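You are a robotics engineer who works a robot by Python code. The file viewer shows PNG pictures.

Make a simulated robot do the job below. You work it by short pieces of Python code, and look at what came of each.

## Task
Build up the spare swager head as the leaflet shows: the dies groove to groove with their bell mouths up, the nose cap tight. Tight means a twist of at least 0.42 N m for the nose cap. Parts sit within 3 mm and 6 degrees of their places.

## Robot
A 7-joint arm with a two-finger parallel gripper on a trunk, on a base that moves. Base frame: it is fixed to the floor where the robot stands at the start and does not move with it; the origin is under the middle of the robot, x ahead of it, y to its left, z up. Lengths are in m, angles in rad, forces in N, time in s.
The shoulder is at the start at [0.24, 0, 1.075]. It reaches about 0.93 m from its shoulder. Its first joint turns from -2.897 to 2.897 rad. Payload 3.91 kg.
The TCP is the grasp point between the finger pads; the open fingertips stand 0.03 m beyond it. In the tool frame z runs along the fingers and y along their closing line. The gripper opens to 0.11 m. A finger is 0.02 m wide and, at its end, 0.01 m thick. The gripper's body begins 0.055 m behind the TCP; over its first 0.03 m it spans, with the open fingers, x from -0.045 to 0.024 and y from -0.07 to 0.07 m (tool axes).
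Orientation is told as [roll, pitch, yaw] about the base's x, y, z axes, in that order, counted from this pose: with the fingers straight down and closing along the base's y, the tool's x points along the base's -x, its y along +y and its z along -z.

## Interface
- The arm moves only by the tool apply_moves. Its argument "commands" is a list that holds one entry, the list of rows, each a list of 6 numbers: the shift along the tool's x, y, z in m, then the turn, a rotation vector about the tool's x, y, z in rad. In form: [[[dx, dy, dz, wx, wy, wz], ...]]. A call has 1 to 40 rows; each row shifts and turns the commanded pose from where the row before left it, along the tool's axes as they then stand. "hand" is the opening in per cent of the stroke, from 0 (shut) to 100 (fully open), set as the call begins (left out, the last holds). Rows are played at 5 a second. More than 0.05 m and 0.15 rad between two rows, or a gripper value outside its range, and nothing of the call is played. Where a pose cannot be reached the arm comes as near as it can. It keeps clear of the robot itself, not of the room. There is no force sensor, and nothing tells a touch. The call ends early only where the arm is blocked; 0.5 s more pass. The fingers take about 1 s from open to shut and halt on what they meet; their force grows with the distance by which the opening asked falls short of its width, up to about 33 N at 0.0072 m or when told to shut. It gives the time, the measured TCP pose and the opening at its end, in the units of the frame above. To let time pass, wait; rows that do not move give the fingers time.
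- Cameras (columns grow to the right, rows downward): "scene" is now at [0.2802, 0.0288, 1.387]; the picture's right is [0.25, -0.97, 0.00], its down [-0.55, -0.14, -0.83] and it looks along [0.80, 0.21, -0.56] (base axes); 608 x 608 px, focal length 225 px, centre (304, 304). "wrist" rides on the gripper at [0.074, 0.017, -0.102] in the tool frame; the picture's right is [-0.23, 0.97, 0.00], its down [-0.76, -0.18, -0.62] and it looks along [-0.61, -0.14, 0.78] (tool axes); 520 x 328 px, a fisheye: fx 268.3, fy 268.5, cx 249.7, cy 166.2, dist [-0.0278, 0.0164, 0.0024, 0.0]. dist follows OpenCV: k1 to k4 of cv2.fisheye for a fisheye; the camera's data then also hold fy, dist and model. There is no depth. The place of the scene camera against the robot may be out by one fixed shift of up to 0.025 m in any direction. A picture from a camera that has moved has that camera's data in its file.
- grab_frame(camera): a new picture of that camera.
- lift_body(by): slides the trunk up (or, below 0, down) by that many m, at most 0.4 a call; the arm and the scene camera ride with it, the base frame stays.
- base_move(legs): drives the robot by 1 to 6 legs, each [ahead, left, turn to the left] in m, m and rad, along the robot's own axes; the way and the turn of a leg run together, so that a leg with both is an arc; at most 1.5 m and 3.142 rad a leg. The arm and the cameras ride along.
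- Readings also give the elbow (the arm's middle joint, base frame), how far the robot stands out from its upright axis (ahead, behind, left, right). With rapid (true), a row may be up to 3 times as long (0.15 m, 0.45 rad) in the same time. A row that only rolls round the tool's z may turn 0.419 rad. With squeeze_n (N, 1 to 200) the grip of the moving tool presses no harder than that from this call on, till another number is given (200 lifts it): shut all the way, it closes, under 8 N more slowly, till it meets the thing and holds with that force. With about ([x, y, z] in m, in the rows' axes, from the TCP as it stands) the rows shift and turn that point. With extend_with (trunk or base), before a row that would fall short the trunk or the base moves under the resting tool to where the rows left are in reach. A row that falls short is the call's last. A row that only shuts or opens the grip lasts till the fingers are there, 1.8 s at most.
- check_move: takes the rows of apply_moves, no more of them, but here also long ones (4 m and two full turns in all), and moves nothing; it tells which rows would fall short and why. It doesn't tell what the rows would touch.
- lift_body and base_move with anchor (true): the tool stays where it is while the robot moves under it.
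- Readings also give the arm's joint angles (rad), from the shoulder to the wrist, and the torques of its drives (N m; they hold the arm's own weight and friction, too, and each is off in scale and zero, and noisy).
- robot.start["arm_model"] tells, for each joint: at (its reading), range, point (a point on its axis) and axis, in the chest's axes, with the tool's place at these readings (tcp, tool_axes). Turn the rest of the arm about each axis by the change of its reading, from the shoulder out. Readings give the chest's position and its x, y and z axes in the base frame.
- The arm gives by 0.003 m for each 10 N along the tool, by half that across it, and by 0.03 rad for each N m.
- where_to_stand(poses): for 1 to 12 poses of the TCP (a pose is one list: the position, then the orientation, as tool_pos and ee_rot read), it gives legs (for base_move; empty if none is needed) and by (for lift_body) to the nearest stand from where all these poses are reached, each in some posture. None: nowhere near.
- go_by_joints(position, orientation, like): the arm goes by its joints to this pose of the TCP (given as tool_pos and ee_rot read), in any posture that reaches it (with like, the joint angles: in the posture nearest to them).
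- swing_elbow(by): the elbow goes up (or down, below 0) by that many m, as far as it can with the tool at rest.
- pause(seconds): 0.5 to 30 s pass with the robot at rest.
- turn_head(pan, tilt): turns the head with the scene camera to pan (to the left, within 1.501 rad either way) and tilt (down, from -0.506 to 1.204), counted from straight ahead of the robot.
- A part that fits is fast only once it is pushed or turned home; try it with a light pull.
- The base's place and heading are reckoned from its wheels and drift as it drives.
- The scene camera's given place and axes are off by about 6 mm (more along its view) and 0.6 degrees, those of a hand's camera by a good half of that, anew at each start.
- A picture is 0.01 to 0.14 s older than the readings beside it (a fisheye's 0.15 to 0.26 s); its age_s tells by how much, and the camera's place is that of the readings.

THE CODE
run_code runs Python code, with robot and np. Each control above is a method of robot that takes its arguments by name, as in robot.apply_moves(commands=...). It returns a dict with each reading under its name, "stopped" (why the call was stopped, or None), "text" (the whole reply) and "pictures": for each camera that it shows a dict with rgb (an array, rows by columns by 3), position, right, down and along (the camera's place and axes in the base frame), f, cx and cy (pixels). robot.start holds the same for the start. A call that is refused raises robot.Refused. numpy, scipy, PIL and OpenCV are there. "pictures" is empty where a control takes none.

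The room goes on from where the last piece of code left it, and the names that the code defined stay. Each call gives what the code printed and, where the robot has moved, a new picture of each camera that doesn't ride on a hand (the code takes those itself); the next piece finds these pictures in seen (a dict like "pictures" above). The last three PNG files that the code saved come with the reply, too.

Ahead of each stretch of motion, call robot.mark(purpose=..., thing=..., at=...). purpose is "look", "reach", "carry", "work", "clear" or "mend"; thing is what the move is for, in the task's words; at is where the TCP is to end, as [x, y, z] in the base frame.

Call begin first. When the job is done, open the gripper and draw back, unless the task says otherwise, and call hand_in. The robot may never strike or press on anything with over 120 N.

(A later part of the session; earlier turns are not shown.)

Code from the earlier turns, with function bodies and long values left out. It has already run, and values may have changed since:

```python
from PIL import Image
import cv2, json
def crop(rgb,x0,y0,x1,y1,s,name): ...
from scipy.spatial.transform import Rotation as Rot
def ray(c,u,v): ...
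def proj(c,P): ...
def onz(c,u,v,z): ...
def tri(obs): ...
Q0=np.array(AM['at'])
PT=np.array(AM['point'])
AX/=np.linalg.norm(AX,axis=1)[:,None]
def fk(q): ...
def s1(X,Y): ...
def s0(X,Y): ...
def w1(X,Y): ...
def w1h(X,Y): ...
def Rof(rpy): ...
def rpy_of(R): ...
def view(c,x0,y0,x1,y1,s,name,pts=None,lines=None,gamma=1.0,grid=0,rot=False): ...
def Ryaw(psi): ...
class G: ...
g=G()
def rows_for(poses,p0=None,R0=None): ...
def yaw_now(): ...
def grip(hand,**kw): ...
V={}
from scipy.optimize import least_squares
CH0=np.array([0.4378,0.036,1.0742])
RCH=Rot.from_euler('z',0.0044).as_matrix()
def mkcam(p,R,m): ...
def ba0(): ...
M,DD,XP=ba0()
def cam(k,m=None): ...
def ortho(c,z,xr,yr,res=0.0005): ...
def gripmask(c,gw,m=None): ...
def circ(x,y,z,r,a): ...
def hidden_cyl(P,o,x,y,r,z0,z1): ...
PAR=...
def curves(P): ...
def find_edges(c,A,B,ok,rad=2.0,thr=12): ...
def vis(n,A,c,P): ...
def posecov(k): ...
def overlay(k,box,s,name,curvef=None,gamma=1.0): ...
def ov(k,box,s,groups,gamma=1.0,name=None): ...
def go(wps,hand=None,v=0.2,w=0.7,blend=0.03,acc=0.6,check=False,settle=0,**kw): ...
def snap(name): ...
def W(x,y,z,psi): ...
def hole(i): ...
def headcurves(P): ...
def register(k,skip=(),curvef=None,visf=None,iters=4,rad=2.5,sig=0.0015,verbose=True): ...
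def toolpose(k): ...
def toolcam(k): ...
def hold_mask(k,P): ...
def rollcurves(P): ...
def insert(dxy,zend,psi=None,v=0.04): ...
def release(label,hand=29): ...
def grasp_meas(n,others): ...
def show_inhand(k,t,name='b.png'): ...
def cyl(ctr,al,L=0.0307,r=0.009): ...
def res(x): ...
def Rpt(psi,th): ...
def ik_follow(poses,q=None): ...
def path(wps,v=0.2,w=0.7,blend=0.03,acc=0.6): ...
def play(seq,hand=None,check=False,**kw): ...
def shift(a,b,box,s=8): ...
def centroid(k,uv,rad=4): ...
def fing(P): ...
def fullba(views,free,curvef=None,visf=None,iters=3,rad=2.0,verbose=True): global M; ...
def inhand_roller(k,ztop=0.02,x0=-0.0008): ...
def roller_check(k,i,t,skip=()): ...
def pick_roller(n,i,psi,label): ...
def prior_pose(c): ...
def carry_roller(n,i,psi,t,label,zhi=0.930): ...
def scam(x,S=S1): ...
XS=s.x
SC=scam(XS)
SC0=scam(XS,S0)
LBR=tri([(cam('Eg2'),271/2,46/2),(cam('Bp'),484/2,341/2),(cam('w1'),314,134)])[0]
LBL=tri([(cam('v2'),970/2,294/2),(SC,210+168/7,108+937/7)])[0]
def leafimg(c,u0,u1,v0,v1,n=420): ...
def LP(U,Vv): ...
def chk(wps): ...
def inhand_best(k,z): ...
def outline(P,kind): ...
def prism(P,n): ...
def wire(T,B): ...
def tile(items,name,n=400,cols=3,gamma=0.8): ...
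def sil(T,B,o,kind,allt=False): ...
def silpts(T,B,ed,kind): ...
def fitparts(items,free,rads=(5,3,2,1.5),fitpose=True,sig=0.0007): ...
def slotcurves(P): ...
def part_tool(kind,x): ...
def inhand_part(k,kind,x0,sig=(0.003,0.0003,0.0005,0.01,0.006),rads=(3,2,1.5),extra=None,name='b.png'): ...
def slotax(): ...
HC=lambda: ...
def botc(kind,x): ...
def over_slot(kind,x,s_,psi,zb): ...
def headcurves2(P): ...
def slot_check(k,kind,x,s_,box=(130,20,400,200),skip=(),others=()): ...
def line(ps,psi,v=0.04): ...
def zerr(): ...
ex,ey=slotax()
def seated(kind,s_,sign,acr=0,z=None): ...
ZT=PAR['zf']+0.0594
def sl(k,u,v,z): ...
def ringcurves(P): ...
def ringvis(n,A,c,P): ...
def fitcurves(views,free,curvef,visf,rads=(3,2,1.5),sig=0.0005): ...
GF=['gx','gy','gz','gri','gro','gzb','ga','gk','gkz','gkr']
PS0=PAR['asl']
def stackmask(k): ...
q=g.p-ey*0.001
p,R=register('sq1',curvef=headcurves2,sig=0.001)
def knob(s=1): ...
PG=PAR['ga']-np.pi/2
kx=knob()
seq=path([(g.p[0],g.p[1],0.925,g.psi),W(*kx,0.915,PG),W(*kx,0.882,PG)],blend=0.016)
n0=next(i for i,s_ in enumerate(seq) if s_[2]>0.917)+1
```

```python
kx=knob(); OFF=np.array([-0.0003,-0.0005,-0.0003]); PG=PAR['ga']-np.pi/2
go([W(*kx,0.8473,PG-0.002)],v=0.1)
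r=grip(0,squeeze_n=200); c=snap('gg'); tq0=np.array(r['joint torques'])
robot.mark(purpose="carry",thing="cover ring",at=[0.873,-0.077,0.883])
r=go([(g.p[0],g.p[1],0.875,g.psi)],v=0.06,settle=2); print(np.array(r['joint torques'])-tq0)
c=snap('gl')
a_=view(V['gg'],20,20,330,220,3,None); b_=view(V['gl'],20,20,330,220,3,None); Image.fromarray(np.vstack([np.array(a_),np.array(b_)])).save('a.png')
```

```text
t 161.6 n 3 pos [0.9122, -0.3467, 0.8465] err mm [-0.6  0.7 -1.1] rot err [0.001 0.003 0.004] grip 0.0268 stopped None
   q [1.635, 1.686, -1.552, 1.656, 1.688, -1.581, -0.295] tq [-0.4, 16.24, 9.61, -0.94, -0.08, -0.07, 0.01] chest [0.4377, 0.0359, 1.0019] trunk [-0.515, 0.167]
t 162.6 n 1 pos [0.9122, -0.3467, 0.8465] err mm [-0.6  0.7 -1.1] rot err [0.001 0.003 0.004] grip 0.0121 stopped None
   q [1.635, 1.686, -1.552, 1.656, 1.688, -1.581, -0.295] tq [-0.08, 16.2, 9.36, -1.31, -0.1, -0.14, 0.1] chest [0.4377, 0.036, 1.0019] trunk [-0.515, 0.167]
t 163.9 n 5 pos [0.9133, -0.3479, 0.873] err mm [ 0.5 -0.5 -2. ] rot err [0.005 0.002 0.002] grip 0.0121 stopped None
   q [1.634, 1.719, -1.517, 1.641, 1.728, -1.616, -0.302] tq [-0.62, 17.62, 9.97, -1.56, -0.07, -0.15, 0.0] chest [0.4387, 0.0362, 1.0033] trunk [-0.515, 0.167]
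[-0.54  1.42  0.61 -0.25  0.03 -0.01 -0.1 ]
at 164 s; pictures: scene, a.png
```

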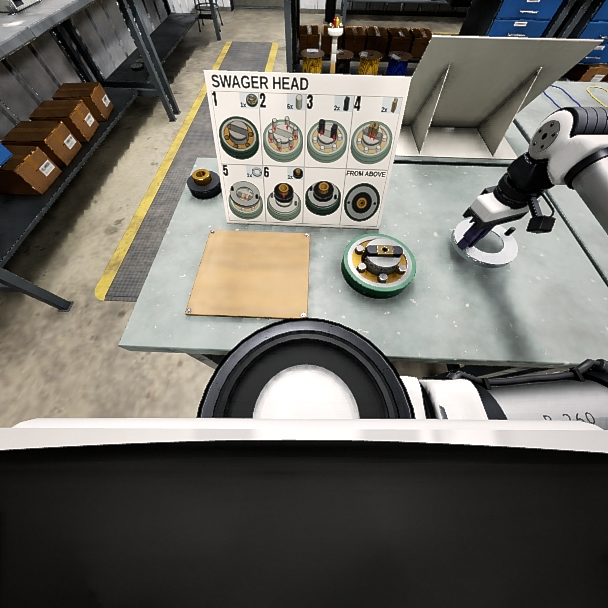

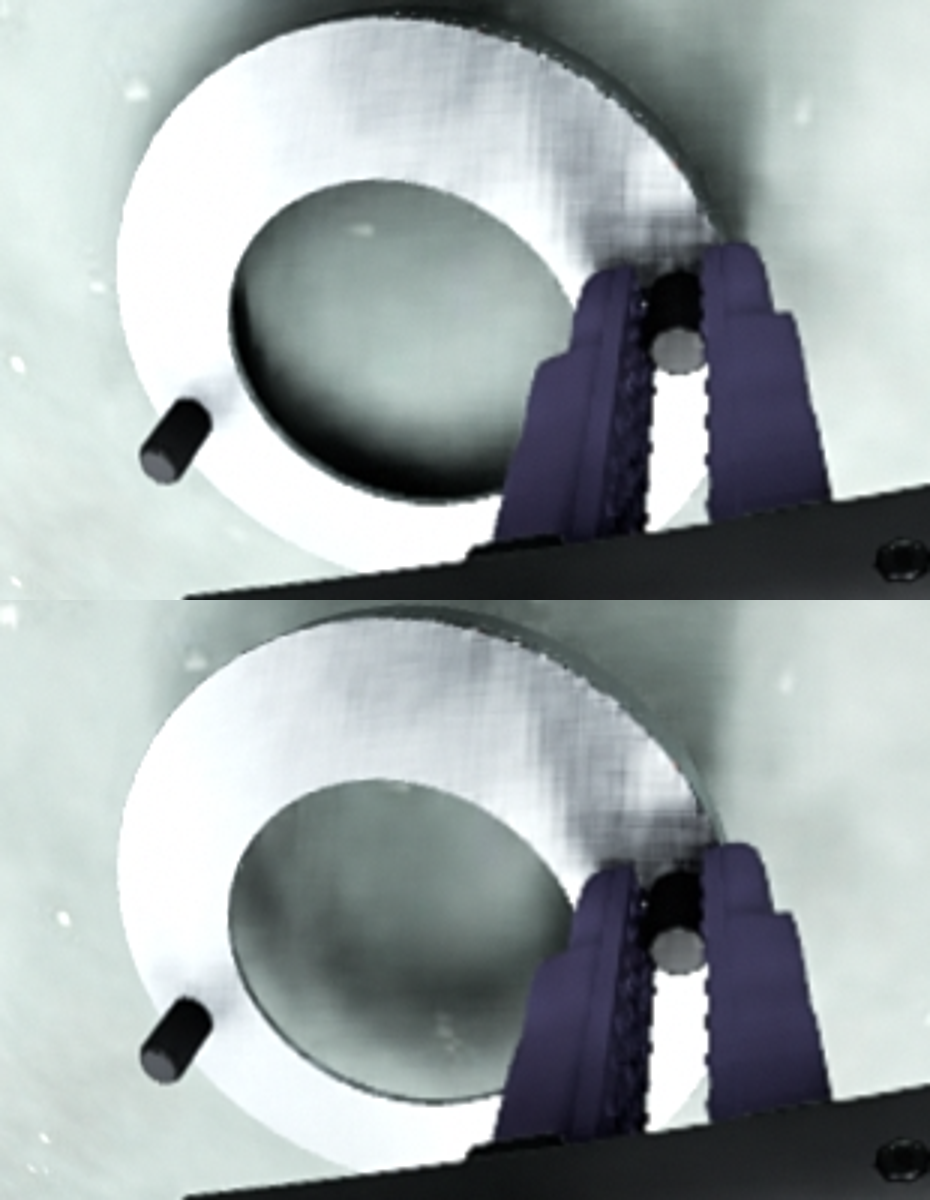

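```python
def ring_tool(x):
    """x: centre of the top face in the tool frame, then a rotation vector"""
    a=np.linspace(0,2*np.pi,72,endpoint=False); Rr=Rot.from_rotvec(x[3:]).as_matrix(); C={}
    def cc_(n,y,z,r,a): C[n]=(circ(0,y,z,r,a)@Rr.T+x[:3],circ(0,y,z,r,a+1e-3)@Rr.T+x[:3])
    cc_('gi',0,0,PAR['gri'],a); cc_('go',0,0,PAR['gro'],np.pi*1.5+np.linspace(-1.3,1.0,30)); cc_('kt',-PAR['gk'],PAR['gz']-PAR['gkz'],PAR['gkr'],np.linspace(2.6,5.2,10)); cc_('kb',-PAR['gk'],0,PAR['gkr'],np.linspace(-0.6,2.2,10))
    return C
def inhand_ring(k,x0,name='b.png',use=('gi','go','kt','kb')):
    c=toolcam(k); c['mask']=gripmask(c,V[k]['gw']); x=np.array(x0,float)
    for rad in(3,2,1.5):
        C=ring_tool(x); E={n:find_edges(c,A,B,np.ones(len(A),bool),rad,thr=10) for n,(A,B) in C.items() if n in use}
        def res(y):
            C=ring_tool(y); out=[(y-x0)/np.array([0.003,0.003,0.002,0.02,0.02,0.03])]
            kn=Rot.from_rotvec(y[3:]).apply([0,PAR['gk'],-0.01])+y[:3]; out.append([(kn[1]+0.0002)/0.0003])
            for n,(i,q,nn) in E.items():
                e=((proj(c,C[n][0][i])-q[i])*nn[i]).sum(1)/0.35; out.append(np.sign(e)*np.sqrt(np.log1p(e*e))*0.7)
            return np.concatenate(out)
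        s=least_squares(res,x,x_scale=[1e-3]*3+[0.01]*3); x=s.x
    print('ring in hand',(x[:3]*1000).round(2),np.degrees(x[3:]).round(2),{n:len(e[0]) for n,e in E.items()})
    if name: view(c,20,20,330,220,4,name,lines=[proj(c,A) for A,B in ring_tool(x).values()])
    return x
XG0=inhand_ring('gg',[0,-PAR['gk'],0.0312,0,0,0],name=None); XG=inhand_ring('gl',XG0,name=None)
PSG=PAR['asl']+XG[5]   # a turn about the tool's z (down) is a turn to the right
q=HC()+[0,0,0.8845]-Ryaw(PSG)@XG[:3]; print(q)
wp=[(g.p[0],g.p[1],0.938,g.psi),W(q[0],q[1],0.940,PSG),W(*q,PSG)]
print(go(wp,check=True,blend=0.014,v=0.16))
go(wp,blend=0.014,v=0.16,acc=0.4,settle=2); c=snap('gp')
XG2=inhand_ring('gp',XG,name=None); view(c,20,0,360,220,4,'a.png',gamma=0.8)
```

```text
ring in hand [ -0.04 -62.86  31.39] [ 0.42 -0.47 -0.15] {'gi': 51, 'go': 19, 'kt': 10, 'kb': 10}
ring in hand [  0.1  -62.78  31.08] [ 0.08 -0.75 -0.19] {'gi': 51, 'go': 19, 'kt': 10, 'kb': 10}
[ 0.8737 -0.0767  0.9156]
every row is in reach
t 167.8 n 19 pos [0.8737, -0.0755, 0.9166] err mm [-0.3  0.7  0.7] rot err [-0.    -0.001  0.003] grip 0.0121 stopped None
   q [1.522, 1.88, -1.342, 2.251, 1.95, -1.545, 0.799] tq [-0.22, 11.3, 8.66, -3.13, -0.01, -0.24, 0.02] chest [0.4384, 0.0361, 1.0003] trunk [-0.515, 0.167]
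ring in hand [ -0.01 -62.86  31.24] [-0.07 -1.05 -0.32] {'gi': 50, 'go': 19, 'kt': 10, 'kb': 10}
at 168 s; pictures: scene, a.png
```

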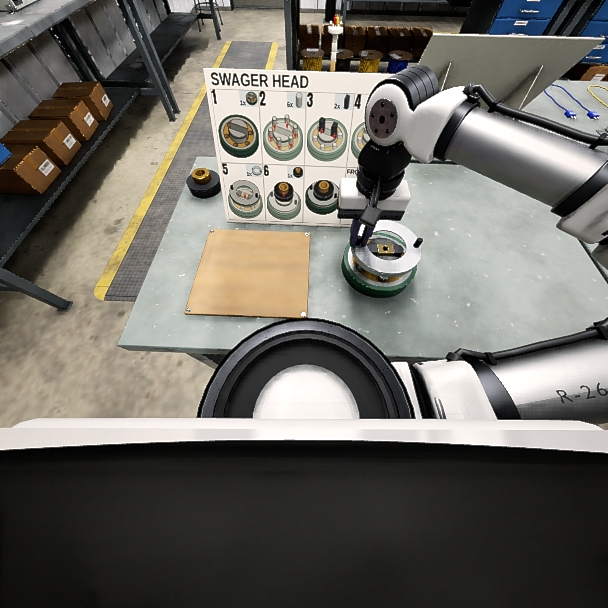

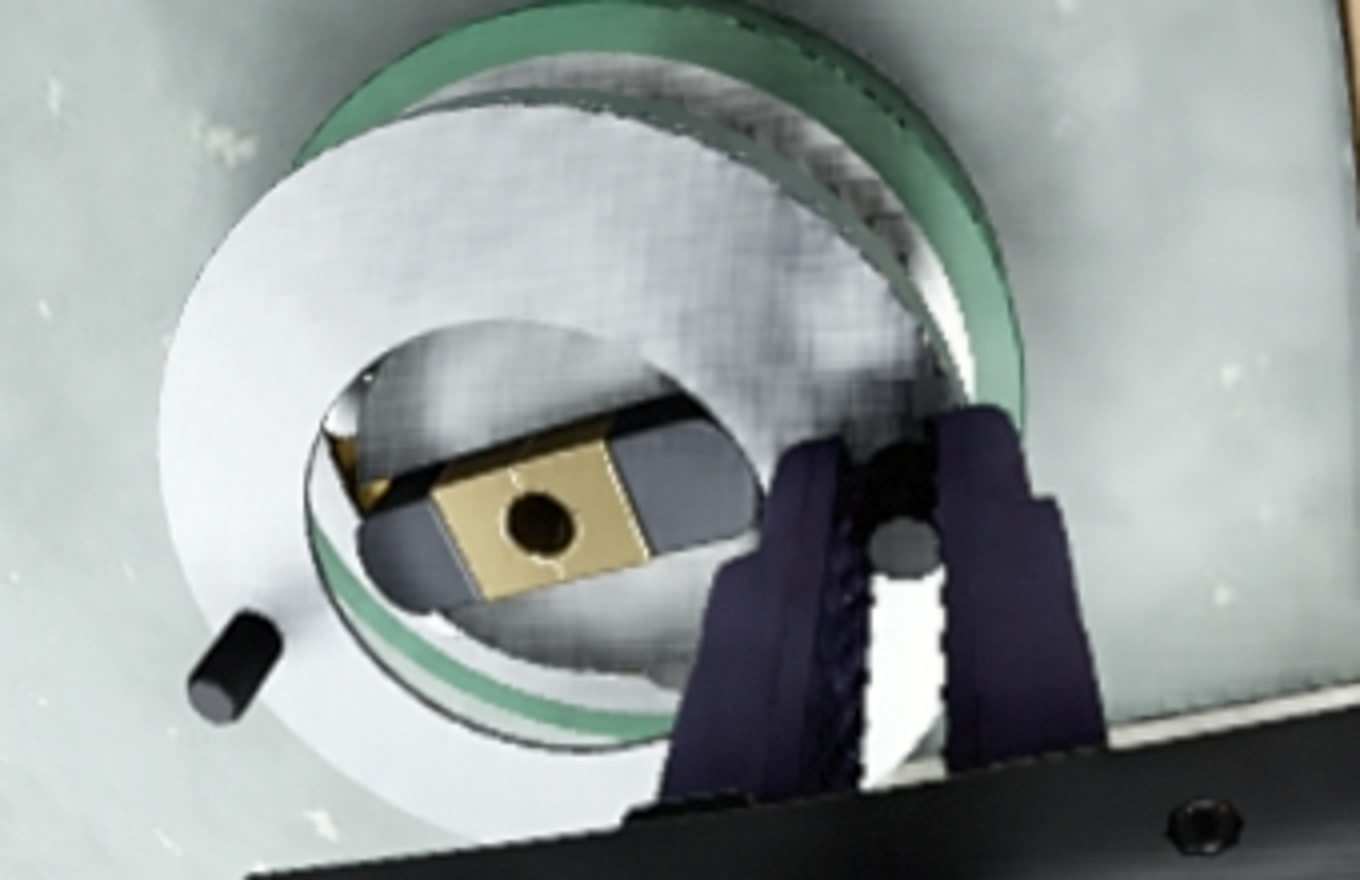

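```python
def ring_check(k,x,name='a.png'):
    stackmask(k); a=np.linspace(0,2*np.pi,72); Rr=Rot.from_rotvec(x[3:]).as_matrix(); cc=toolcam(k); f=lambda r,z:np.round(proj(cc,circ(0,0,z,r,a)@Rr.T+x[:3])).astype(np.int32)
    mk=np.zeros((328,520),np.uint8); cv2.fillPoly(mk,[f(0.075,0)],1); cv2.fillPoly(mk,[f(0.075,0.015)],1); h1=np.zeros_like(mk); h2=np.zeros_like(mk); cv2.fillPoly(h1,[f(PAR['gri'],0)],1); cv2.fillPoly(h2,[f(PAR['gri'],0.004)],1); mk[(h1&h2)>0]=0
    V[k]['xmask']|=cv2.dilate(mk,np.ones((5,5),np.uint8))>0
    p,R=register(k,curvef=headcurves2,sig=0.001); b=p+R@x[:3]; e=HC()-b; kd=R@Rr@[0,1,0]
    print('tool-cmd',((p-V[k]['cp'])*1000).round(1),'ring top centre',b,'need mm',(e[:2]*1000).round(2),'normal',(R@Rr@[0,0,-1]).round(3),'knobs off slot deg',round(np.degrees(np.arctan2(kd[1],kd[0])-PAR['asl']-np.pi/2),2))
    print('bell mouth seen at',onz(cam(k),*MOUTH,ZT)-HC() if MOUTH is not None else None)
    ov(k,(20,0,360,220),4,[[A for A,B in headcurves2(PAR).values()],[A@R.T+p for A,B in ring_tool(x).values()]],0.8,name); return e[:2]
MOUTH=(20+540/4,524/4)
dxy=ring_check('gp',XG2)
MOUTH=(110+541/4,20+530/4); print(onz(cam('sq1'),*MOUTH,ZT)-HC())
```

```text
{'ro': (26, 0.14), 'sp': (8, 0.26), 'sl-1': (4, 0.15)}
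d [-0.4157 -0.1149  0.1669  0.1117  0.2285 -0.0513]
tool-cmd [-0.7  1.   1.1] ring top centre [ 0.8714 -0.1381  0.8857] need mm [ 0.05 -1.4 ] normal [-0.021 -0.001  1.   ] knobs off slot deg 0.25
bell mouth seen at [-0.     -0.0006  0.8729]
[ 0.0001 -0.0004  0.8729]
at 168 s; pictures: a.png
```

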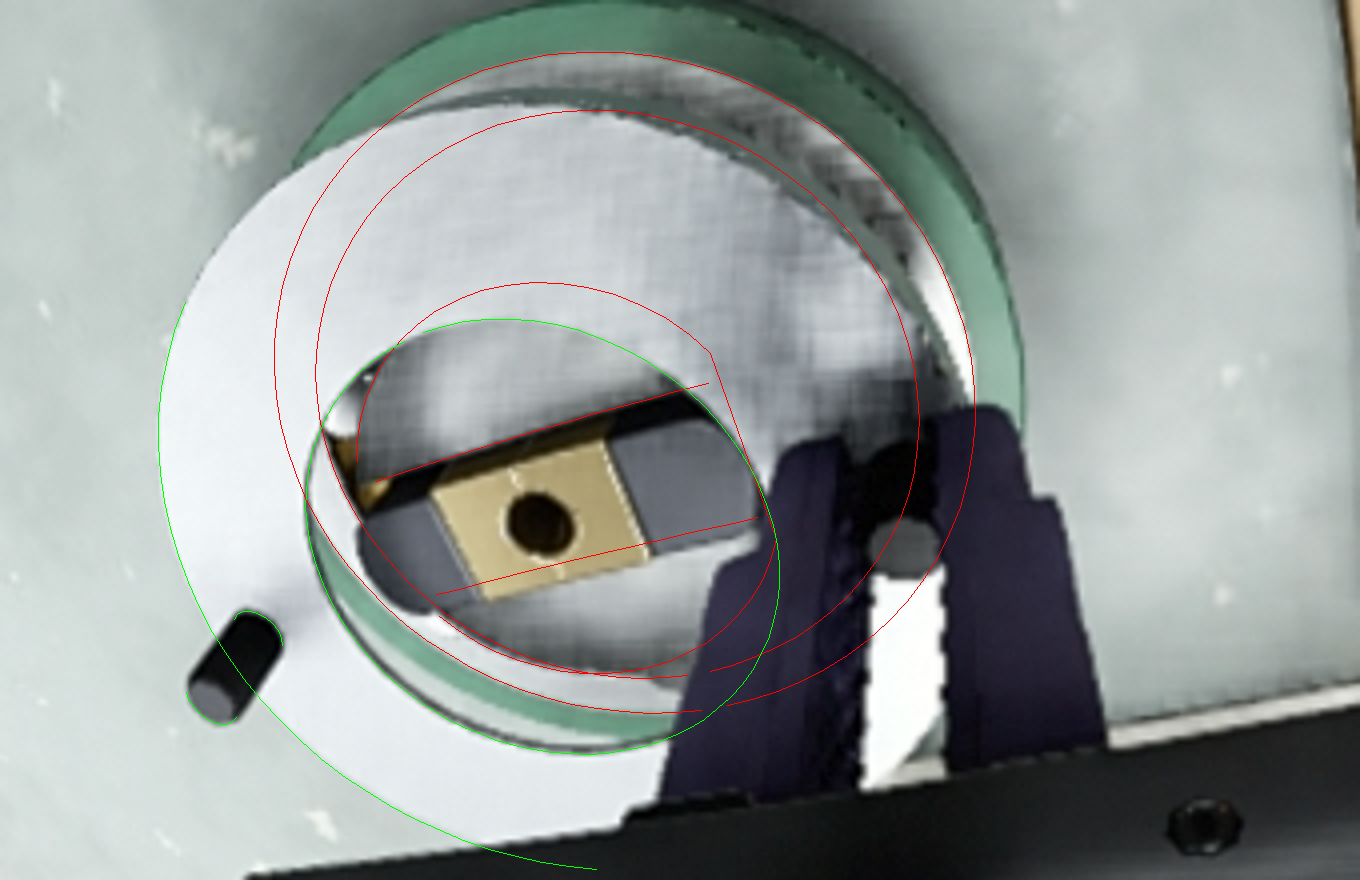

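```python
MOUTH=None
q=g.p+[0,-0.0014,0]; ps=g.psi-0.003
r=play([np.r_[q-[0,0,d],ps] for d in(0.002,0.006,0.006,0.006)])
c=snap('gp2'); XG2=inhand_ring('gp2',XG2,name=None); DD['gp2']=DD['gp'].copy(); dxy=ring_check('gp2',XG2)
```

```text
t 168.7 n 4 pos [0.8737, -0.0766, 0.9113] err mm [-0.3  1.   1.4] rot err [-0.    -0.001  0.006] grip 0.0121 stopped None
   q [1.522, 1.873, -1.356, 2.257, 1.936, -1.538, 0.798] tq [0.44, 11.76, 8.05, -3.09, -0.07, -0.24, 0.02] chest [0.4384, 0.0361, 1.0003] trunk [-0.515, 0.167]
ring in hand [  0.02 -62.83  31.26] [-0.06 -1.02 -0.36] {'gi': 50, 'go': 19, 'kt': 10, 'kb': 10}
{'ro': (25, 0.1), 'sp': (7, 0.15), 'sl-1': (17, 0.07)}
d [ 0.0045 -0.2     0.234   0.0948  0.1798 -0.057 ]
tool-cmd [-0.3  1.3  1.4] ring top centre [ 0.8717 -0.1392  0.88  ] need mm [-0.26 -0.29] normal [-0.02 -0.    1.  ] knobs off slot deg 0.33
bell mouth seen at None
at 169 s; pictures: scene, a.png
```

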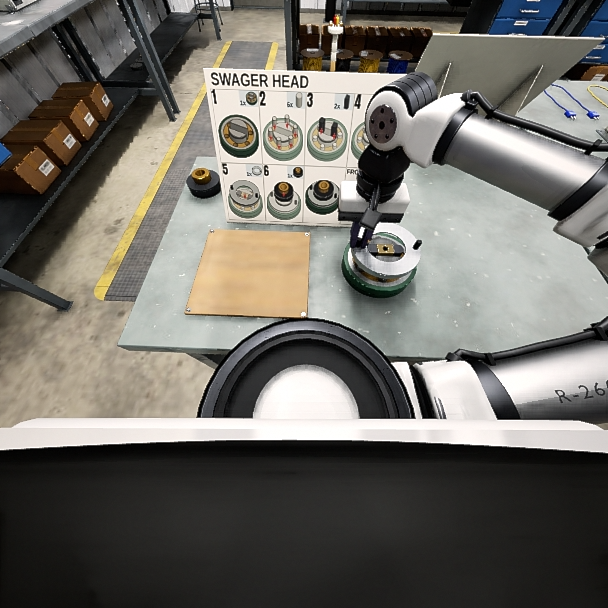

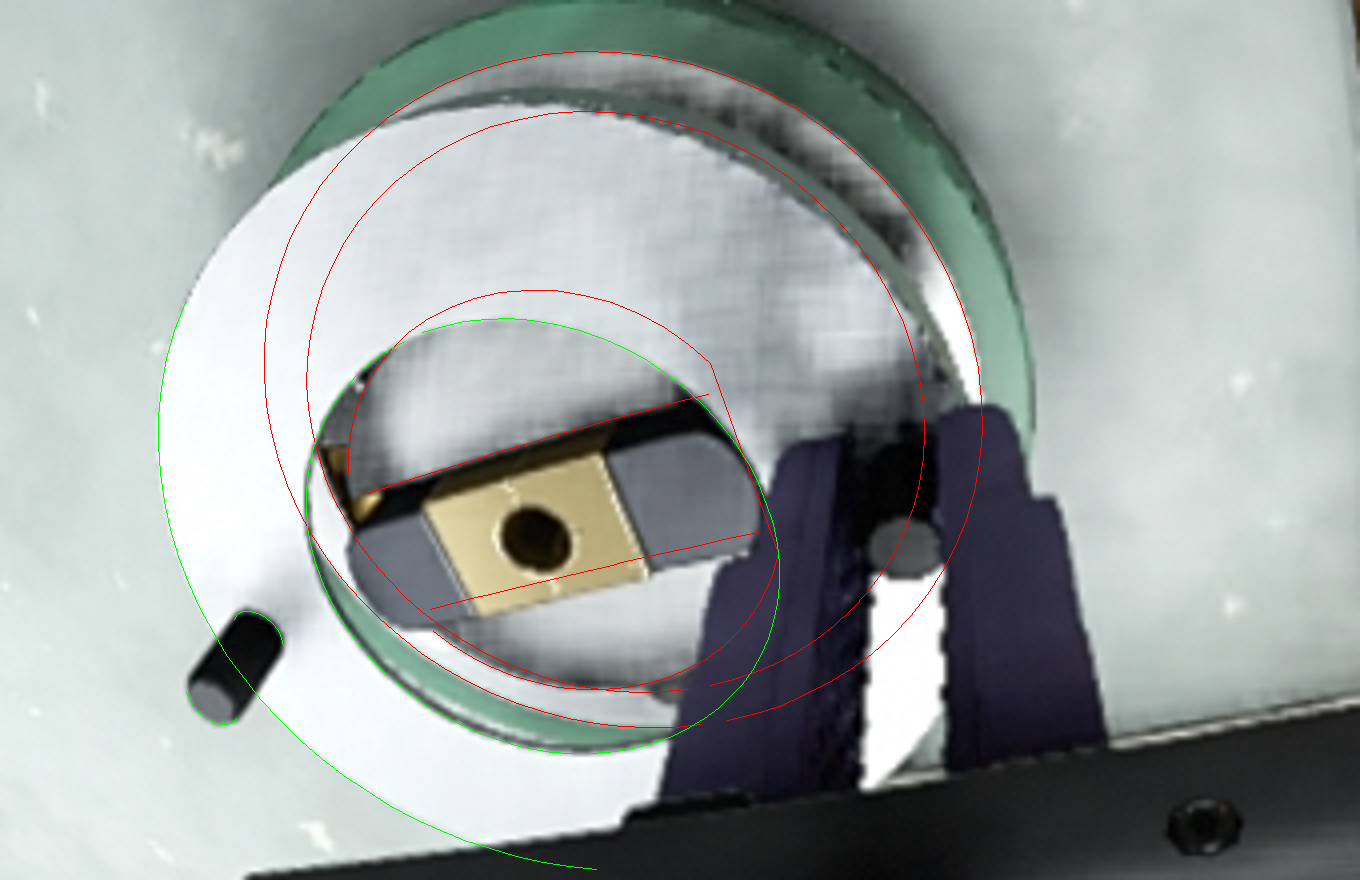

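```python
q=g.p+[-0.0002,-0.0003,0]
r=play([np.r_[q-[0,0,d],g.psi] for d in(0.002,0.006,0.010,0.014,0.018,0.0195)])
c=snap('gp3'); x3=inhand_ring('gp3',XG2,name=None,use=('go','kt','kb'))
if zerr()<0.0028 and np.abs(x3[3:]-XG2[3:]).max()<0.02:
    r=play([np.r_[q-[0,0,d],g.psi] for d in(0.023,0.027,0.029,0.029,0.029)])
    c=snap('gp4'); x3=inhand_ring('gp4',XG2,name=None,use=('go','kt','kb')); DD['gp4']=DD['gp2'].copy(); ring_check('gp4',x3)
else: view(c,20,0,360,220,4,'a.png')
```

```text
t 170.2 n 6 pos [0.874, -0.0775, 0.8897] err mm [ 0.2  0.4 -0.7] rot err [ 0.002 -0.001  0.006] grip 0.0121 stopped None
   q [1.52, 1.854, -1.41, 2.274, 1.89, -1.504, 0.806] tq [0.04, 11.23, 7.91, -3.7, -0.45, -0.28, 0.0] chest [0.4367, 0.0363, 1.0003] trunk [-0.515, 0.167]
ring in hand [ -0.58 -63.01  31.88] [ 0.18 -0.08  0.37] {'go': 19, 'kt': 10, 'kb': 10}
t 171.3 n 5 pos [0.8729, -0.0775, 0.8835] err mm [-0.9  0.4  2.6] rot err [-0.002  0.     0.006] grip 0.0121 stopped None
   q [1.515, 1.845, -1.429, 2.281, 1.869, -1.497, 0.812] tq [-0.24, 11.33, 6.82, -2.64, -0.16, -0.19, 0.04] chest [0.4366, 0.0362, 1.0003] trunk [-0.515, 0.167]
ring in hand [ -0.51 -63.01  31.59] [0.08 0.01 0.51] {'go': 19, 'kt': 10, 'kb': 10}
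{'sp': (11, 0.08), 'sl-1': (17, 0.07)}
d [ 0.0607  0.0404  0.5674  0.0086 -0.028  -0.1172]
tool-cmd [-0.5  1.1  2.4] ring top centre [ 0.8717 -0.1399  0.8518] need mm [-0.29  0.4 ] normal [-0.001  0.002  1.   ] knobs off slot deg -0.61
bell mouth seen at None
at 171 s; pictures: scene, a.png
```

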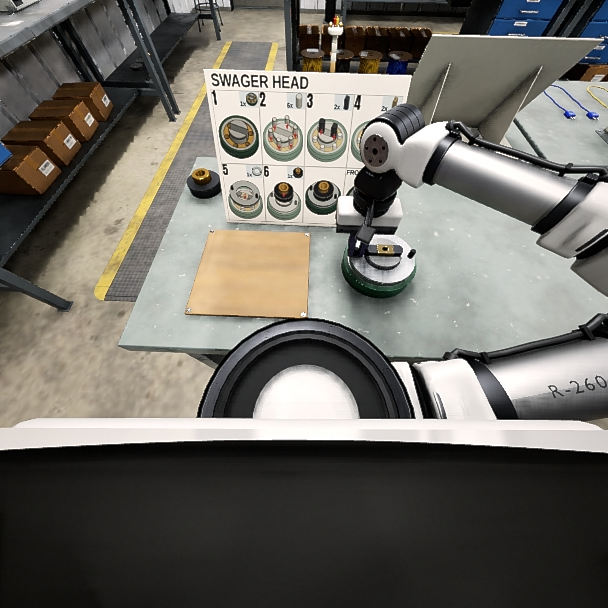

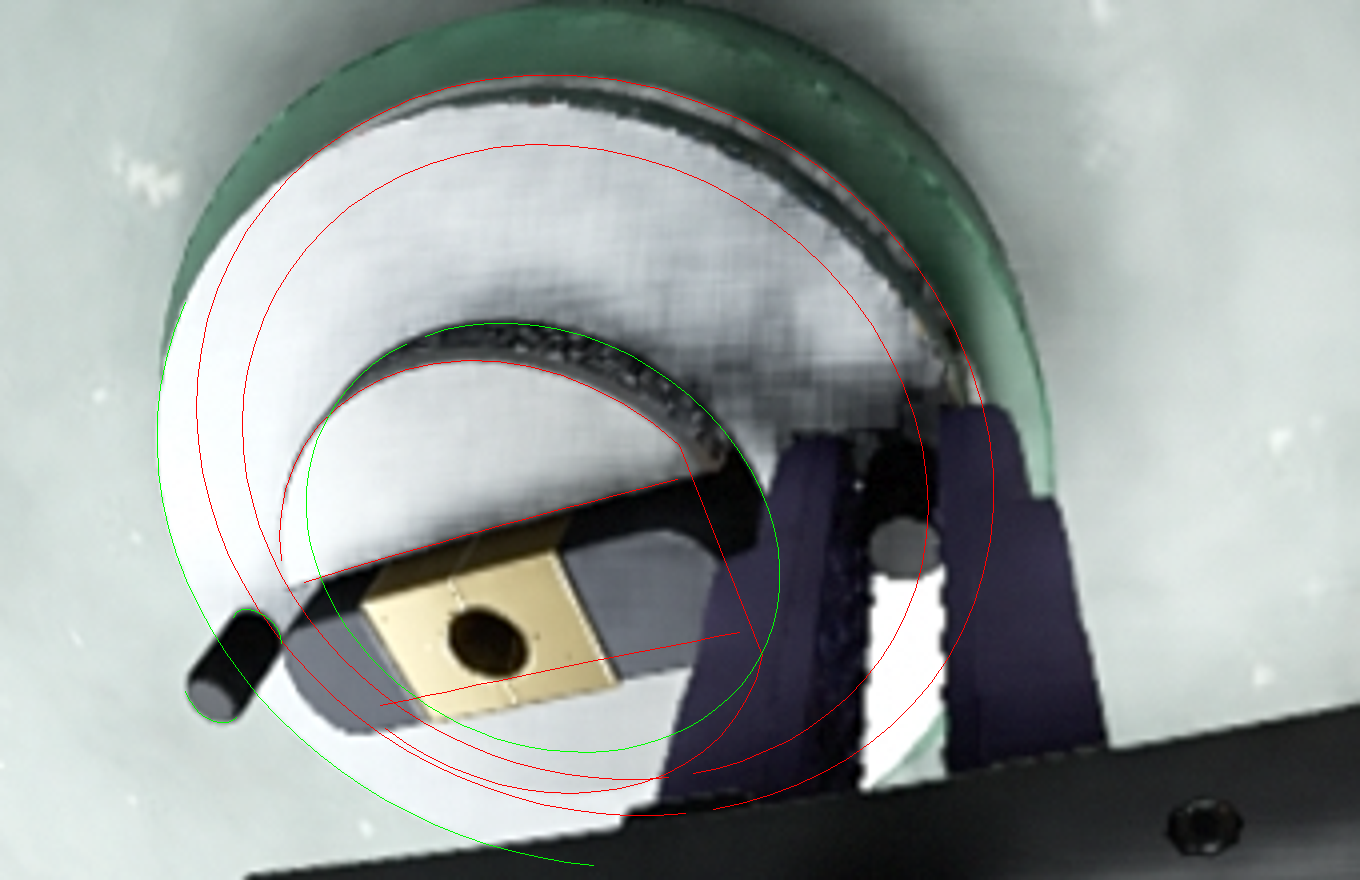

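```python
robot.mark(purpose="clear",thing="cover ring",at=[float(g.p[0]),float(g.p[1]),0.93])
r=play([np.r_[g.p+[0,0,0.002],g.psi]]*2,hand=17); c=snap('gr')
eb=(LBL-LBR); eb[2]=0; eb/=np.linalg.norm(eb); nb=np.array([eb[1],-eb[0],0])
def ltop(x): u=nb*np.sin(x[1])+np.array([0,0,np.cos(x[1])]); return LBL+x[0]*u,LBR+x[0]*u
obsL=[(SC,0,(210+42/7,108+32/7)),(SC,1,(210+1315/7,108+76/7)),(SC0,0,(290+142/8,230+88/8)),(SC0,1,(290+1008/8,230+185/8))]
s=least_squares(lambda x:np.ravel([proj(c_,ltop(x)[j])-q_ for c_,j,q_ in obsL]),[0.297,0.5]); print(s.x,s.fun.round(1),ltop(s.x))
LTL,LTR=ltop(s.x)
ov('L1',(0,0,300,328),3,[[np.linspace(LTL,LTR,30),np.linspace(LBL,LBR,30),np.linspace(LBL,LTL,30),np.linspace(LBR,LTR,30)]],0.8,'a.png')
PAR.update(cx=1.154,cy=0.335,cr=0.048,cz0=0.801,cz1=0.830,cn=0.022,cz2=0.850)
def capcurves(P):
    a=np.linspace(0,2*np.pi,60,endpoint=False); C={}
    for n,z,r_ in(('c0',P['cz0'],P['cr']),('c1',P['cz1'],P['cr']),('n1',P['cz1'],P['cn']),('n2',P['cz2'],P['cn'])): C[n]=(circ(P['cx'],P['cy'],z,r_,a),circ(P['cx'],P['cy'],z,r_,a+1e-3))
    return C
def captile(name):
    im=Image.new('RGB',(1400,1000)); C=capcurves(PAR)
    for j,(c_,box,s_) in enumerate(((cam('v3b'),(430,195,490,255),8),(cam('f0'),(435,218,495,278),8),(cam('Ag'),(0,85,60,195),8),(SC,(190,182,236,226),10),(SC0,(272,274,304,304),14))):
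        im.paste(view(c_,*box,s_,None,lines=[proj(c_,A) for A,B in C.values()],gamma=0.7),[(0,0),(480,0),(960,0),(0,490),(480,490)][j])
    im.save(name)
captile('b.png')
```

```text
t 172.1 n 2 pos [0.8741, -0.0783, 0.8838] err mm [ 0.3 -0.4  0.9] rot err [-0.002  0.     0.006] grip 0.0191 stopped None
   q [1.518, 1.845, -1.426, 2.279, 1.871, -1.499, 0.808] tq [-0.33, 11.86, 7.27, -2.33, -0.01, -0.03, -0.01] chest [0.4367, 0.0361, 1.0002] trunk [-0.515, 0.167]
[0.3009 0.5181] [-0.2  0.3 -0.4  0.2  0.8 -0.3  0.8 -0.5] (array([1.167 , 0.2463, 1.0638]), array([ 1.1514, -0.1723,  1.0649]))
at 172 s; pictures: scene, a.png, b.png
```

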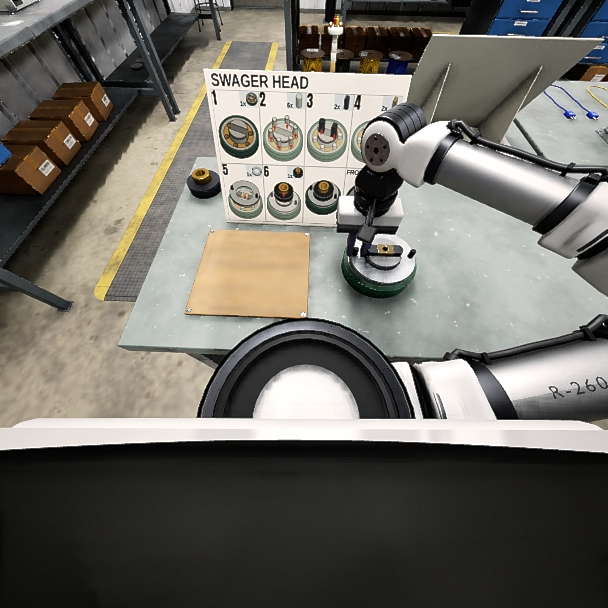

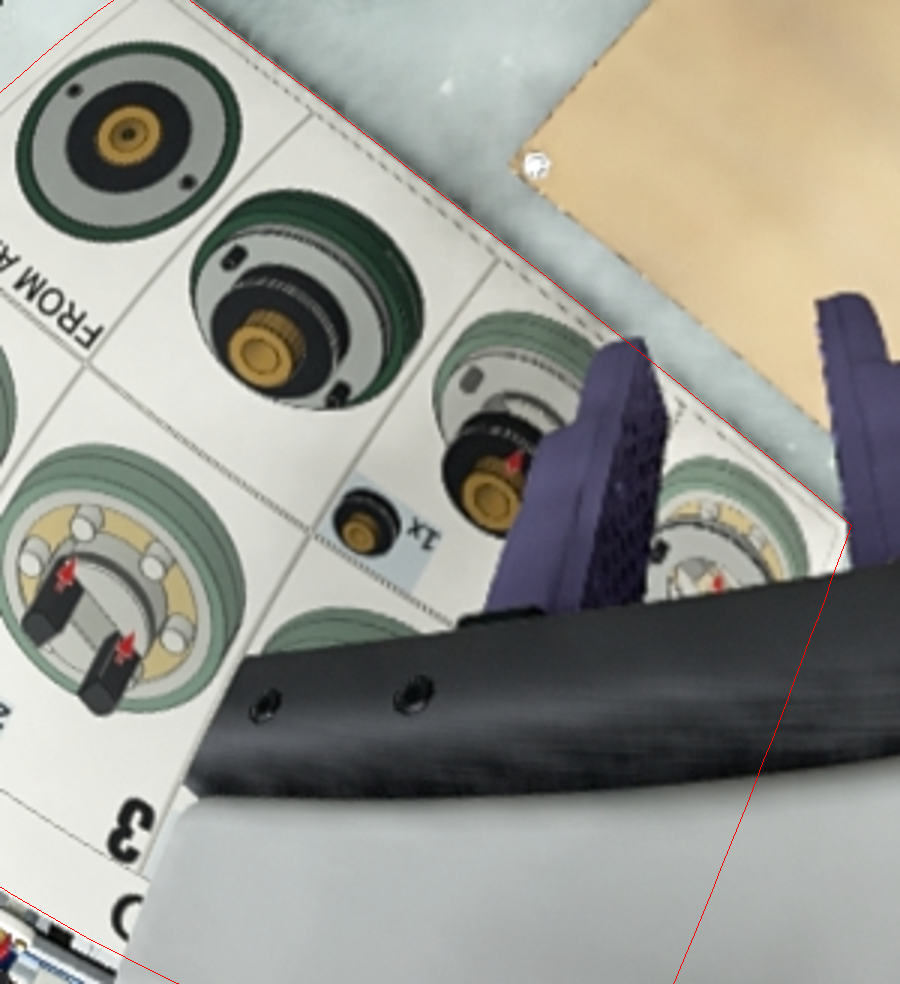

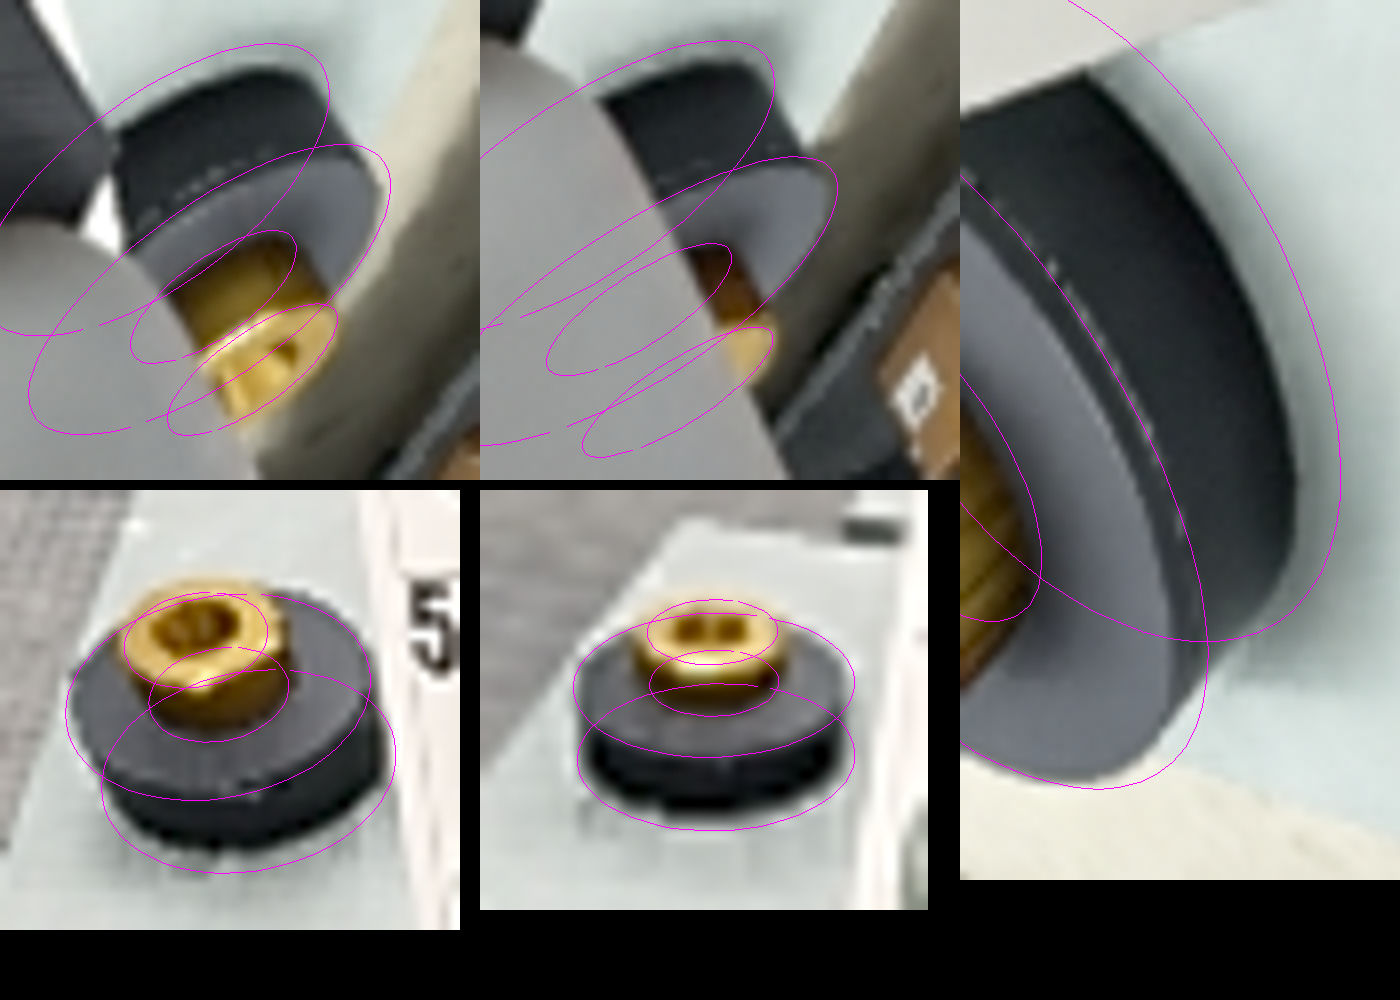

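```python
PAR.update(cx=1.159,cy=0.337,cr=0.045,cz1=0.828,cn=0.024,cz2=0.850)
Sn=robot.grab_frame(camera='scene')['pictures']['scene']; SN=scam(XS,Sn)
def frames(q,ch):
    R=np.eye(3); t=np.zeros(3); out=[]
    for i in range(7):
        out.append((RCH@(R@PT[i]+t)+ch,RCH@R@AX[i]))
        Ri=Rot.from_rotvec(AX[i]*(q[i]-Q0[i])).as_matrix(); ti=PT[i]-Ri@PT[i]; t=R@ti+t; R=R@Ri
    return out
def cylrings(p0,ax,r,ts):
    e1=np.cross(ax,[0.1,0.2,1.]); e1/=np.linalg.norm(e1); e2=np.cross(ax,e1); a=np.linspace(0,2*np.pi,30)[:,None]
    return [p0+ax*t+r*(np.cos(a)*e1+np.sin(a)*e2) for t in ts]
def armshape(q,ch):
    F=frames(q,ch); w,a6=F[5]; a5=F[4][1]; pf,Rf,_=fk(q); pf=RCH@pf+ch; Rf=RCH@Rf
    box=lambda x0,x1,y0,y1,z0,z1:[np.vstack([np.linspace(a_,b_,6) for a_,b_ in zip(C_,np.roll(C_,-1,0))])@Rf.T+pf for C_ in [np.array([(x0,y0,z),(x1,y0,z),(x1,y1,z),(x0,y1,z)]) for z in np.linspace(z0,z1,3)]]
    return dict(wrist=cylrings(w,a6,0.04,np.linspace(-0.055,0.055,5)),fore=cylrings(w,a5,0.042,np.linspace(-0.36,-0.05,12)),neck=cylrings(pf,Rf[:,2],0.045,np.linspace(-0.17,-0.09,4)),body=box(-0.045,0.024,-0.07,0.07,-0.10,-0.055),cam=box(0.055,0.105,-0.01,0.045,-0.135,-0.085))
sh=armshape(np.array(g.last['joint angles']),np.array(g.last['chest position']))
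view(SN,320,85,560,270,5,'a.png',lines=[proj(SN,L) for v in sh.values() for L in (v[0],v[-1])])
print(frames(np.array(g.last['joint angles']),np.array(g.last['chest position']))[5])
```

```text
(array([ 0.8721, -0.0785,  1.0876]), array([ 0.6995, -0.7146,  0.0011]))
at 172 s; pictures: a.png
```

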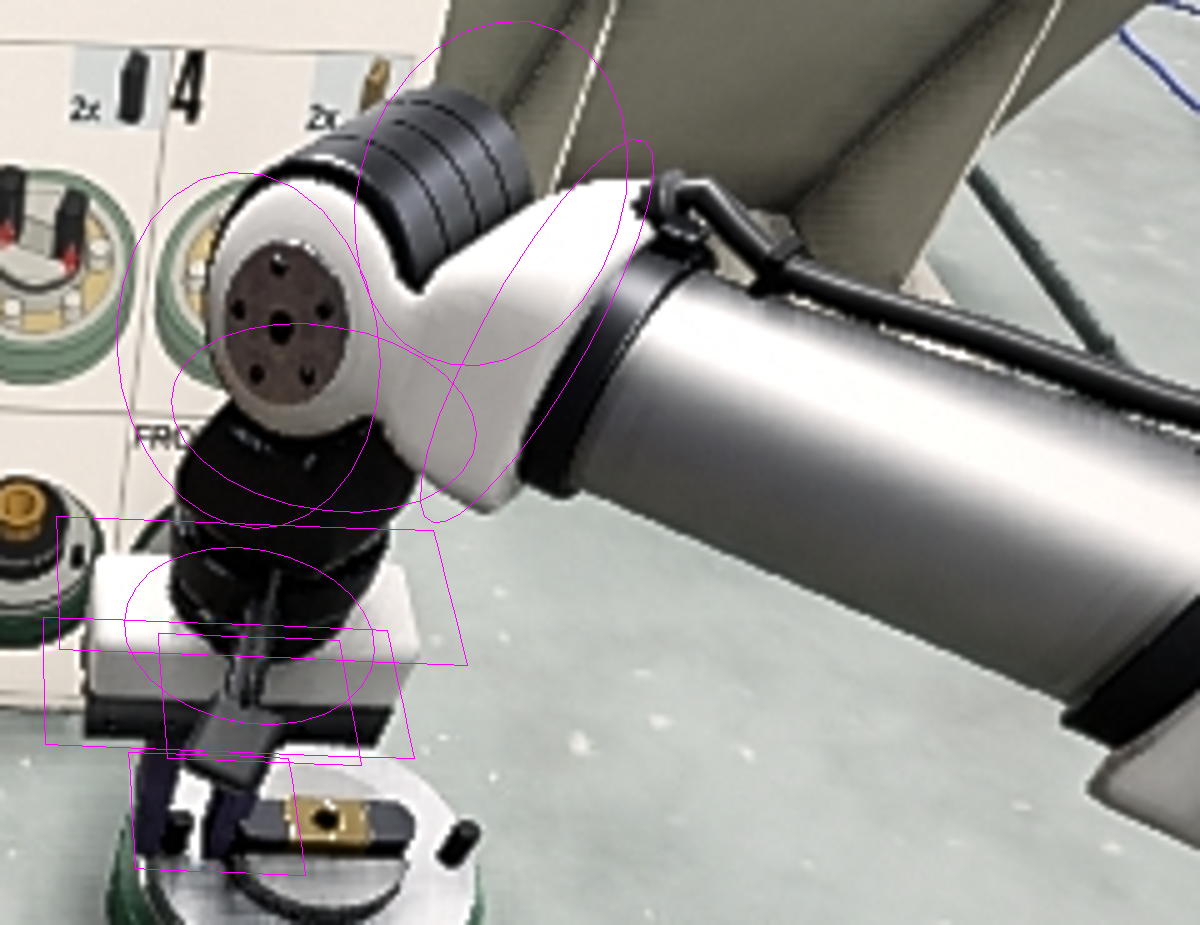

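```python
def leafdist(P):
    u=(LBL-LBR); Wd=np.linalg.norm(u); u=u/Wd; v=(LTR-LBR); H=np.linalg.norm(v); v=v/H
    d=P-LBR; a=np.clip(d@u,0,Wd); b=np.clip(d@v,0,H); return np.linalg.norm(d-a[:,None]*u-b[:,None]*v,axis=1).min()
def clearance(seq,q0=None,every=1):
    global CH0
    ch=np.array(g.last['chest position']); sv=CH0; CH0=ch
    Q=ik_follow([(s_[:3],Rpt(s_[3],s_[4])) for s_ in seq],q0); CH0=sv
    for j,(s_,q) in enumerate(zip(seq,Q)):
        if j%every==0 or j==len(seq)-1: print(s_[:4].round(3),q.round(2),{n:round(leafdist(np.vstack(v)),3) for n,v in armshape(q,ch).items()})
    return Q
PC=np.pi+0.0
wp=[(g.p[0],g.p[1],0.93,g.psi),(0.95,0.30,0.94,PC-0.25),(1.07,0.36,0.915,PC),(PAR['cx'],PAR['cy']+0.003,0.903,PC)]
seq=path(wp,blend=0.03,w=0.72); print(len(seq))
Q=clearance(seq+[np.r_[PAR['cx'],PAR['cy'],0.86,PC,0]],every=2)
print(play(seq+[np.r_[PAR['cx'],PAR['cy'],0.86,PC,0]],check=True))
```

```text
36
[ 0.874 -0.078  0.895 -0.038] [ 1.52  1.86 -1.4   2.26  1.9  -1.52  0.81] {'wrist': np.float64(0.196), 'fore': np.float64(0.26), 'neck': np.float64(0.166), 'body': np.float64(0.148), 'cam': np.float64(0.25)}
[ 0.875 -0.074  0.927 -0.005] [ 1.51  1.89 -1.32  2.23  1.97 -1.56  0.77] {'wrist': np.float64(0.211), 'fore': np.float64(0.274), 'neck': np.float64(0.181), 'body': np.float64(0.162), 'cam': np.float64(0.265)}
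[ 0.879 -0.052  0.931  0.16 ] [ 1.45  1.88 -1.31  2.24  1.98 -1.58  0.67] {'wrist': np.float64(0.209), 'fore': np.float64(0.269), 'neck': np.float64(0.18), 'body': np.float64(0.151), 'cam': np.float64(0.261)}
[ 0.886 -0.019  0.932  0.417] [ 1.35  1.87 -1.3   2.24  1.97 -1.59  0.52] {'wrist': np.float64(0.204), 'fore': np.float64(0.258), 'neck': np.float64(0.175), 'body': np.float64(0.135), 'cam': np.float64(0.251)}
[0.892 0.014 0.932 0.674] [ 1.25  1.86 -1.29  2.23  1.96 -1.61  0.36] {'wrist': np.float64(0.199), 'fore': np.float64(0.249), 'neck': np.float64(0.171), 'body': np.float64(0.124), 'cam': np.float64(0.238)}
[0.899 0.047 0.933 0.93 ] [ 1.14  1.84 -1.29  2.21  1.95 -1.62  0.19] {'wrist': np.float64(0.195), 'fore': np.float64(0.239), 'neck': np.float64(0.167), 'body': np.float64(0.116), 'cam': np.float64(0.223)}
[0.906 0.08  0.934 1.187] [ 1.03  1.83 -1.3   2.18  1.94 -1.64  0.01] {'wrist': np.float64(0.191), 'fore': np.float64(0.231), 'neck': np.float64(0.163), 'body': np.float64(0.114), 'cam': np.float64(0.207)}
[0.912 0.113 0.935 1.443] [ 0.92  1.81 -1.3   2.14  1.92 -1.66 -0.17] {'wrist': np.float64(0.187), 'fore': np.float64(0.222), 'neck': np.float64(0.158), 'body': np.float64(0.116), 'cam': np.float64(0.191)}
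[0.919 0.146 0.936 1.7  ] [ 0.81  1.8  -1.31  2.09  1.9  -1.68 -0.37] {'wrist': np.float64(0.182), 'fore': np.float64(0.215), 'neck': np.float64(0.154), 'body': np.float64(0.112), 'cam': np.float64(0.167)}
[0.926 0.179 0.937 1.956] [ 0.71  1.79 -1.31  2.04  1.88 -1.7  -0.58] {'wrist': np.float64(0.178), 'fore': np.float64(0.207), 'neck': np.float64(0.15), 'body': np.float64(0.108), 'cam': np.float64(0.141)}
[0.932 0.212 0.938 2.213] [ 0.6   1.77 -1.32  1.97  1.86 -1.71 -0.79] {'wrist': np.float64(0.174), 'fore': np.float64(0.201), 'neck': np.float64(0.146), 'body': np.float64(0.107), 'cam': np.float64(0.118)}
[0.939 0.246 0.939 2.47 ] [ 0.5   1.76 -1.33  1.9   1.83 -1.73 -1.02] {'wrist': np.float64(0.17), 'fore': np.float64(0.193), 'neck': np.float64(0.141), 'body': np.float64(0.115), 'cam': np.float64(0.099)}
[0.946 0.279 0.939 2.726] [ 0.4   1.75 -1.34  1.82  1.81 -1.75 -1.26] {'wrist': np.float64(0.167), 'fore': np.float64(0.18), 'neck': np.float64(0.139), 'body': np.float64(0.137), 'cam': np.float64(0.086)}
[0.957 0.301 0.938 2.888] [ 0.33  1.75 -1.35  1.75  1.78 -1.75 -1.43] {'wrist': np.float64(0.161), 'fore': np.float64(0.173), 'neck': np.float64(0.134), 'body': np.float64(0.135), 'cam': np.float64(0.078)}
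[0.999 0.325 0.93  2.994] [ 0.24  1.73 -1.39  1.56  1.73 -1.75 -1.64] {'wrist': np.float64(0.129), 'fore': np.float64(0.146), 'neck': np.float64(0.105), 'body': np.float64(0.095), 'cam': np.float64(0.041)}
[1.055 0.352 0.918 3.109] [ 0.11  1.72 -1.43  1.28  1.67 -1.74 -1.91] {'wrist': np.float64(0.097), 'fore': np.float64(0.106), 'neck': np.float64(0.082), 'body': np.float64(0.047), 'cam': np.float64(0.057)}
[1.099 0.354 0.911 3.142] [ 0.03  1.71 -1.46  1.07  1.64 -1.74 -2.09] {'wrist': np.float64(0.069), 'fore': np.float64(0.077), 'neck': np.float64(0.065), 'body': np.float64(0.035), 'cam': np.float64(0.062)}
[1.152 0.342 0.904 3.142] [-0.07  1.71 -1.49  0.76  1.61 -1.73 -2.3 ] {'wrist': np.float64(0.041), 'fore': np.float64(0.042), 'neck': np.float64(0.05), 'body': np.float64(0.023), 'cam': np.float64(0.069)}
[1.159 0.337 0.86  3.142] [-0.06  1.65 -1.51  0.77  1.58 -1.67 -2.31] {'wrist': np.float64(0.025), 'fore': np.float64(0.017), 'neck': np.float64(0.046), 'body': np.float64(0.019), 'cam': np.float64(0.087)}
every row is in reach
at 172 s; pictures: scene
```

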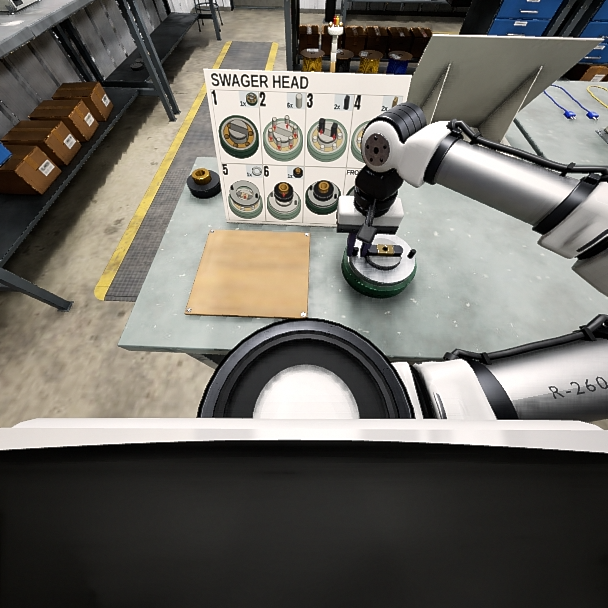

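```python
go([(g.p[0],g.p[1],0.922,g.psi)],v=0.15); snap('gup')
robot.mark(purpose="reach",thing="nose cap",at=[float(PAR['cx']),float(PAR['cy']),0.86])
wp=[(0.945,0.30,0.94,PC-0.25),(1.07,0.365,0.92,PC),(PAR['cx'],PAR['cy']+0.003,0.905,PC)]
r=go(wp,blend=0.03,w=0.72,hand=60,settle=2)
c=snap('ch'); overlay('ch',(0,0,520,328),2,'w.png',curvef=capcurves,gamma=0.8)
ch=np.array(r['chest position']); print({n:round(float(leafdist(np.vstack(v))),3) for n,v in armshape(np.array(r['joint angles']),ch).items()})
view(V['gup'],20,0,360,220,3,'a.png',gamma=0.9)
```

```text
t 173.1 n 3 pos [0.8736, -0.0774, 0.922] err mm [-0.2  0.5  0. ] rot err [-0.002  0.     0.006] grip 0.0191 stopped None
   q [1.529, 1.887, -1.333, 2.246, 1.962, -1.55, 0.791] tq [-0.93, 11.06, 7.27, -3.44, -0.05, -0.09, 0.02] chest [0.4366, 0.0361, 1.0006] trunk [-0.515, 0.167]
t 180.4 n 36 pos [1.1596, 0.3395, 0.9053] err mm [ 0.6 -0.5  0.3] rot err [-0.004 -0.003 -0.007] grip 0.0663 stopped None
   q [-0.089, 1.693, -1.459, 0.719, 1.564, -1.737, -2.316] tq [0.26, 21.44, 6.02, -0.21, -0.19, 0.03, 0.11] chest [0.4397, 0.037, 1.0034] trunk [-0.515, 0.167]
{'wrist': 0.042, 'fore': 0.037, 'neck': 0.049, 'body': 0.023, 'cam': 0.073}
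at 180 s; pictures: scene, w.png, a.png
```

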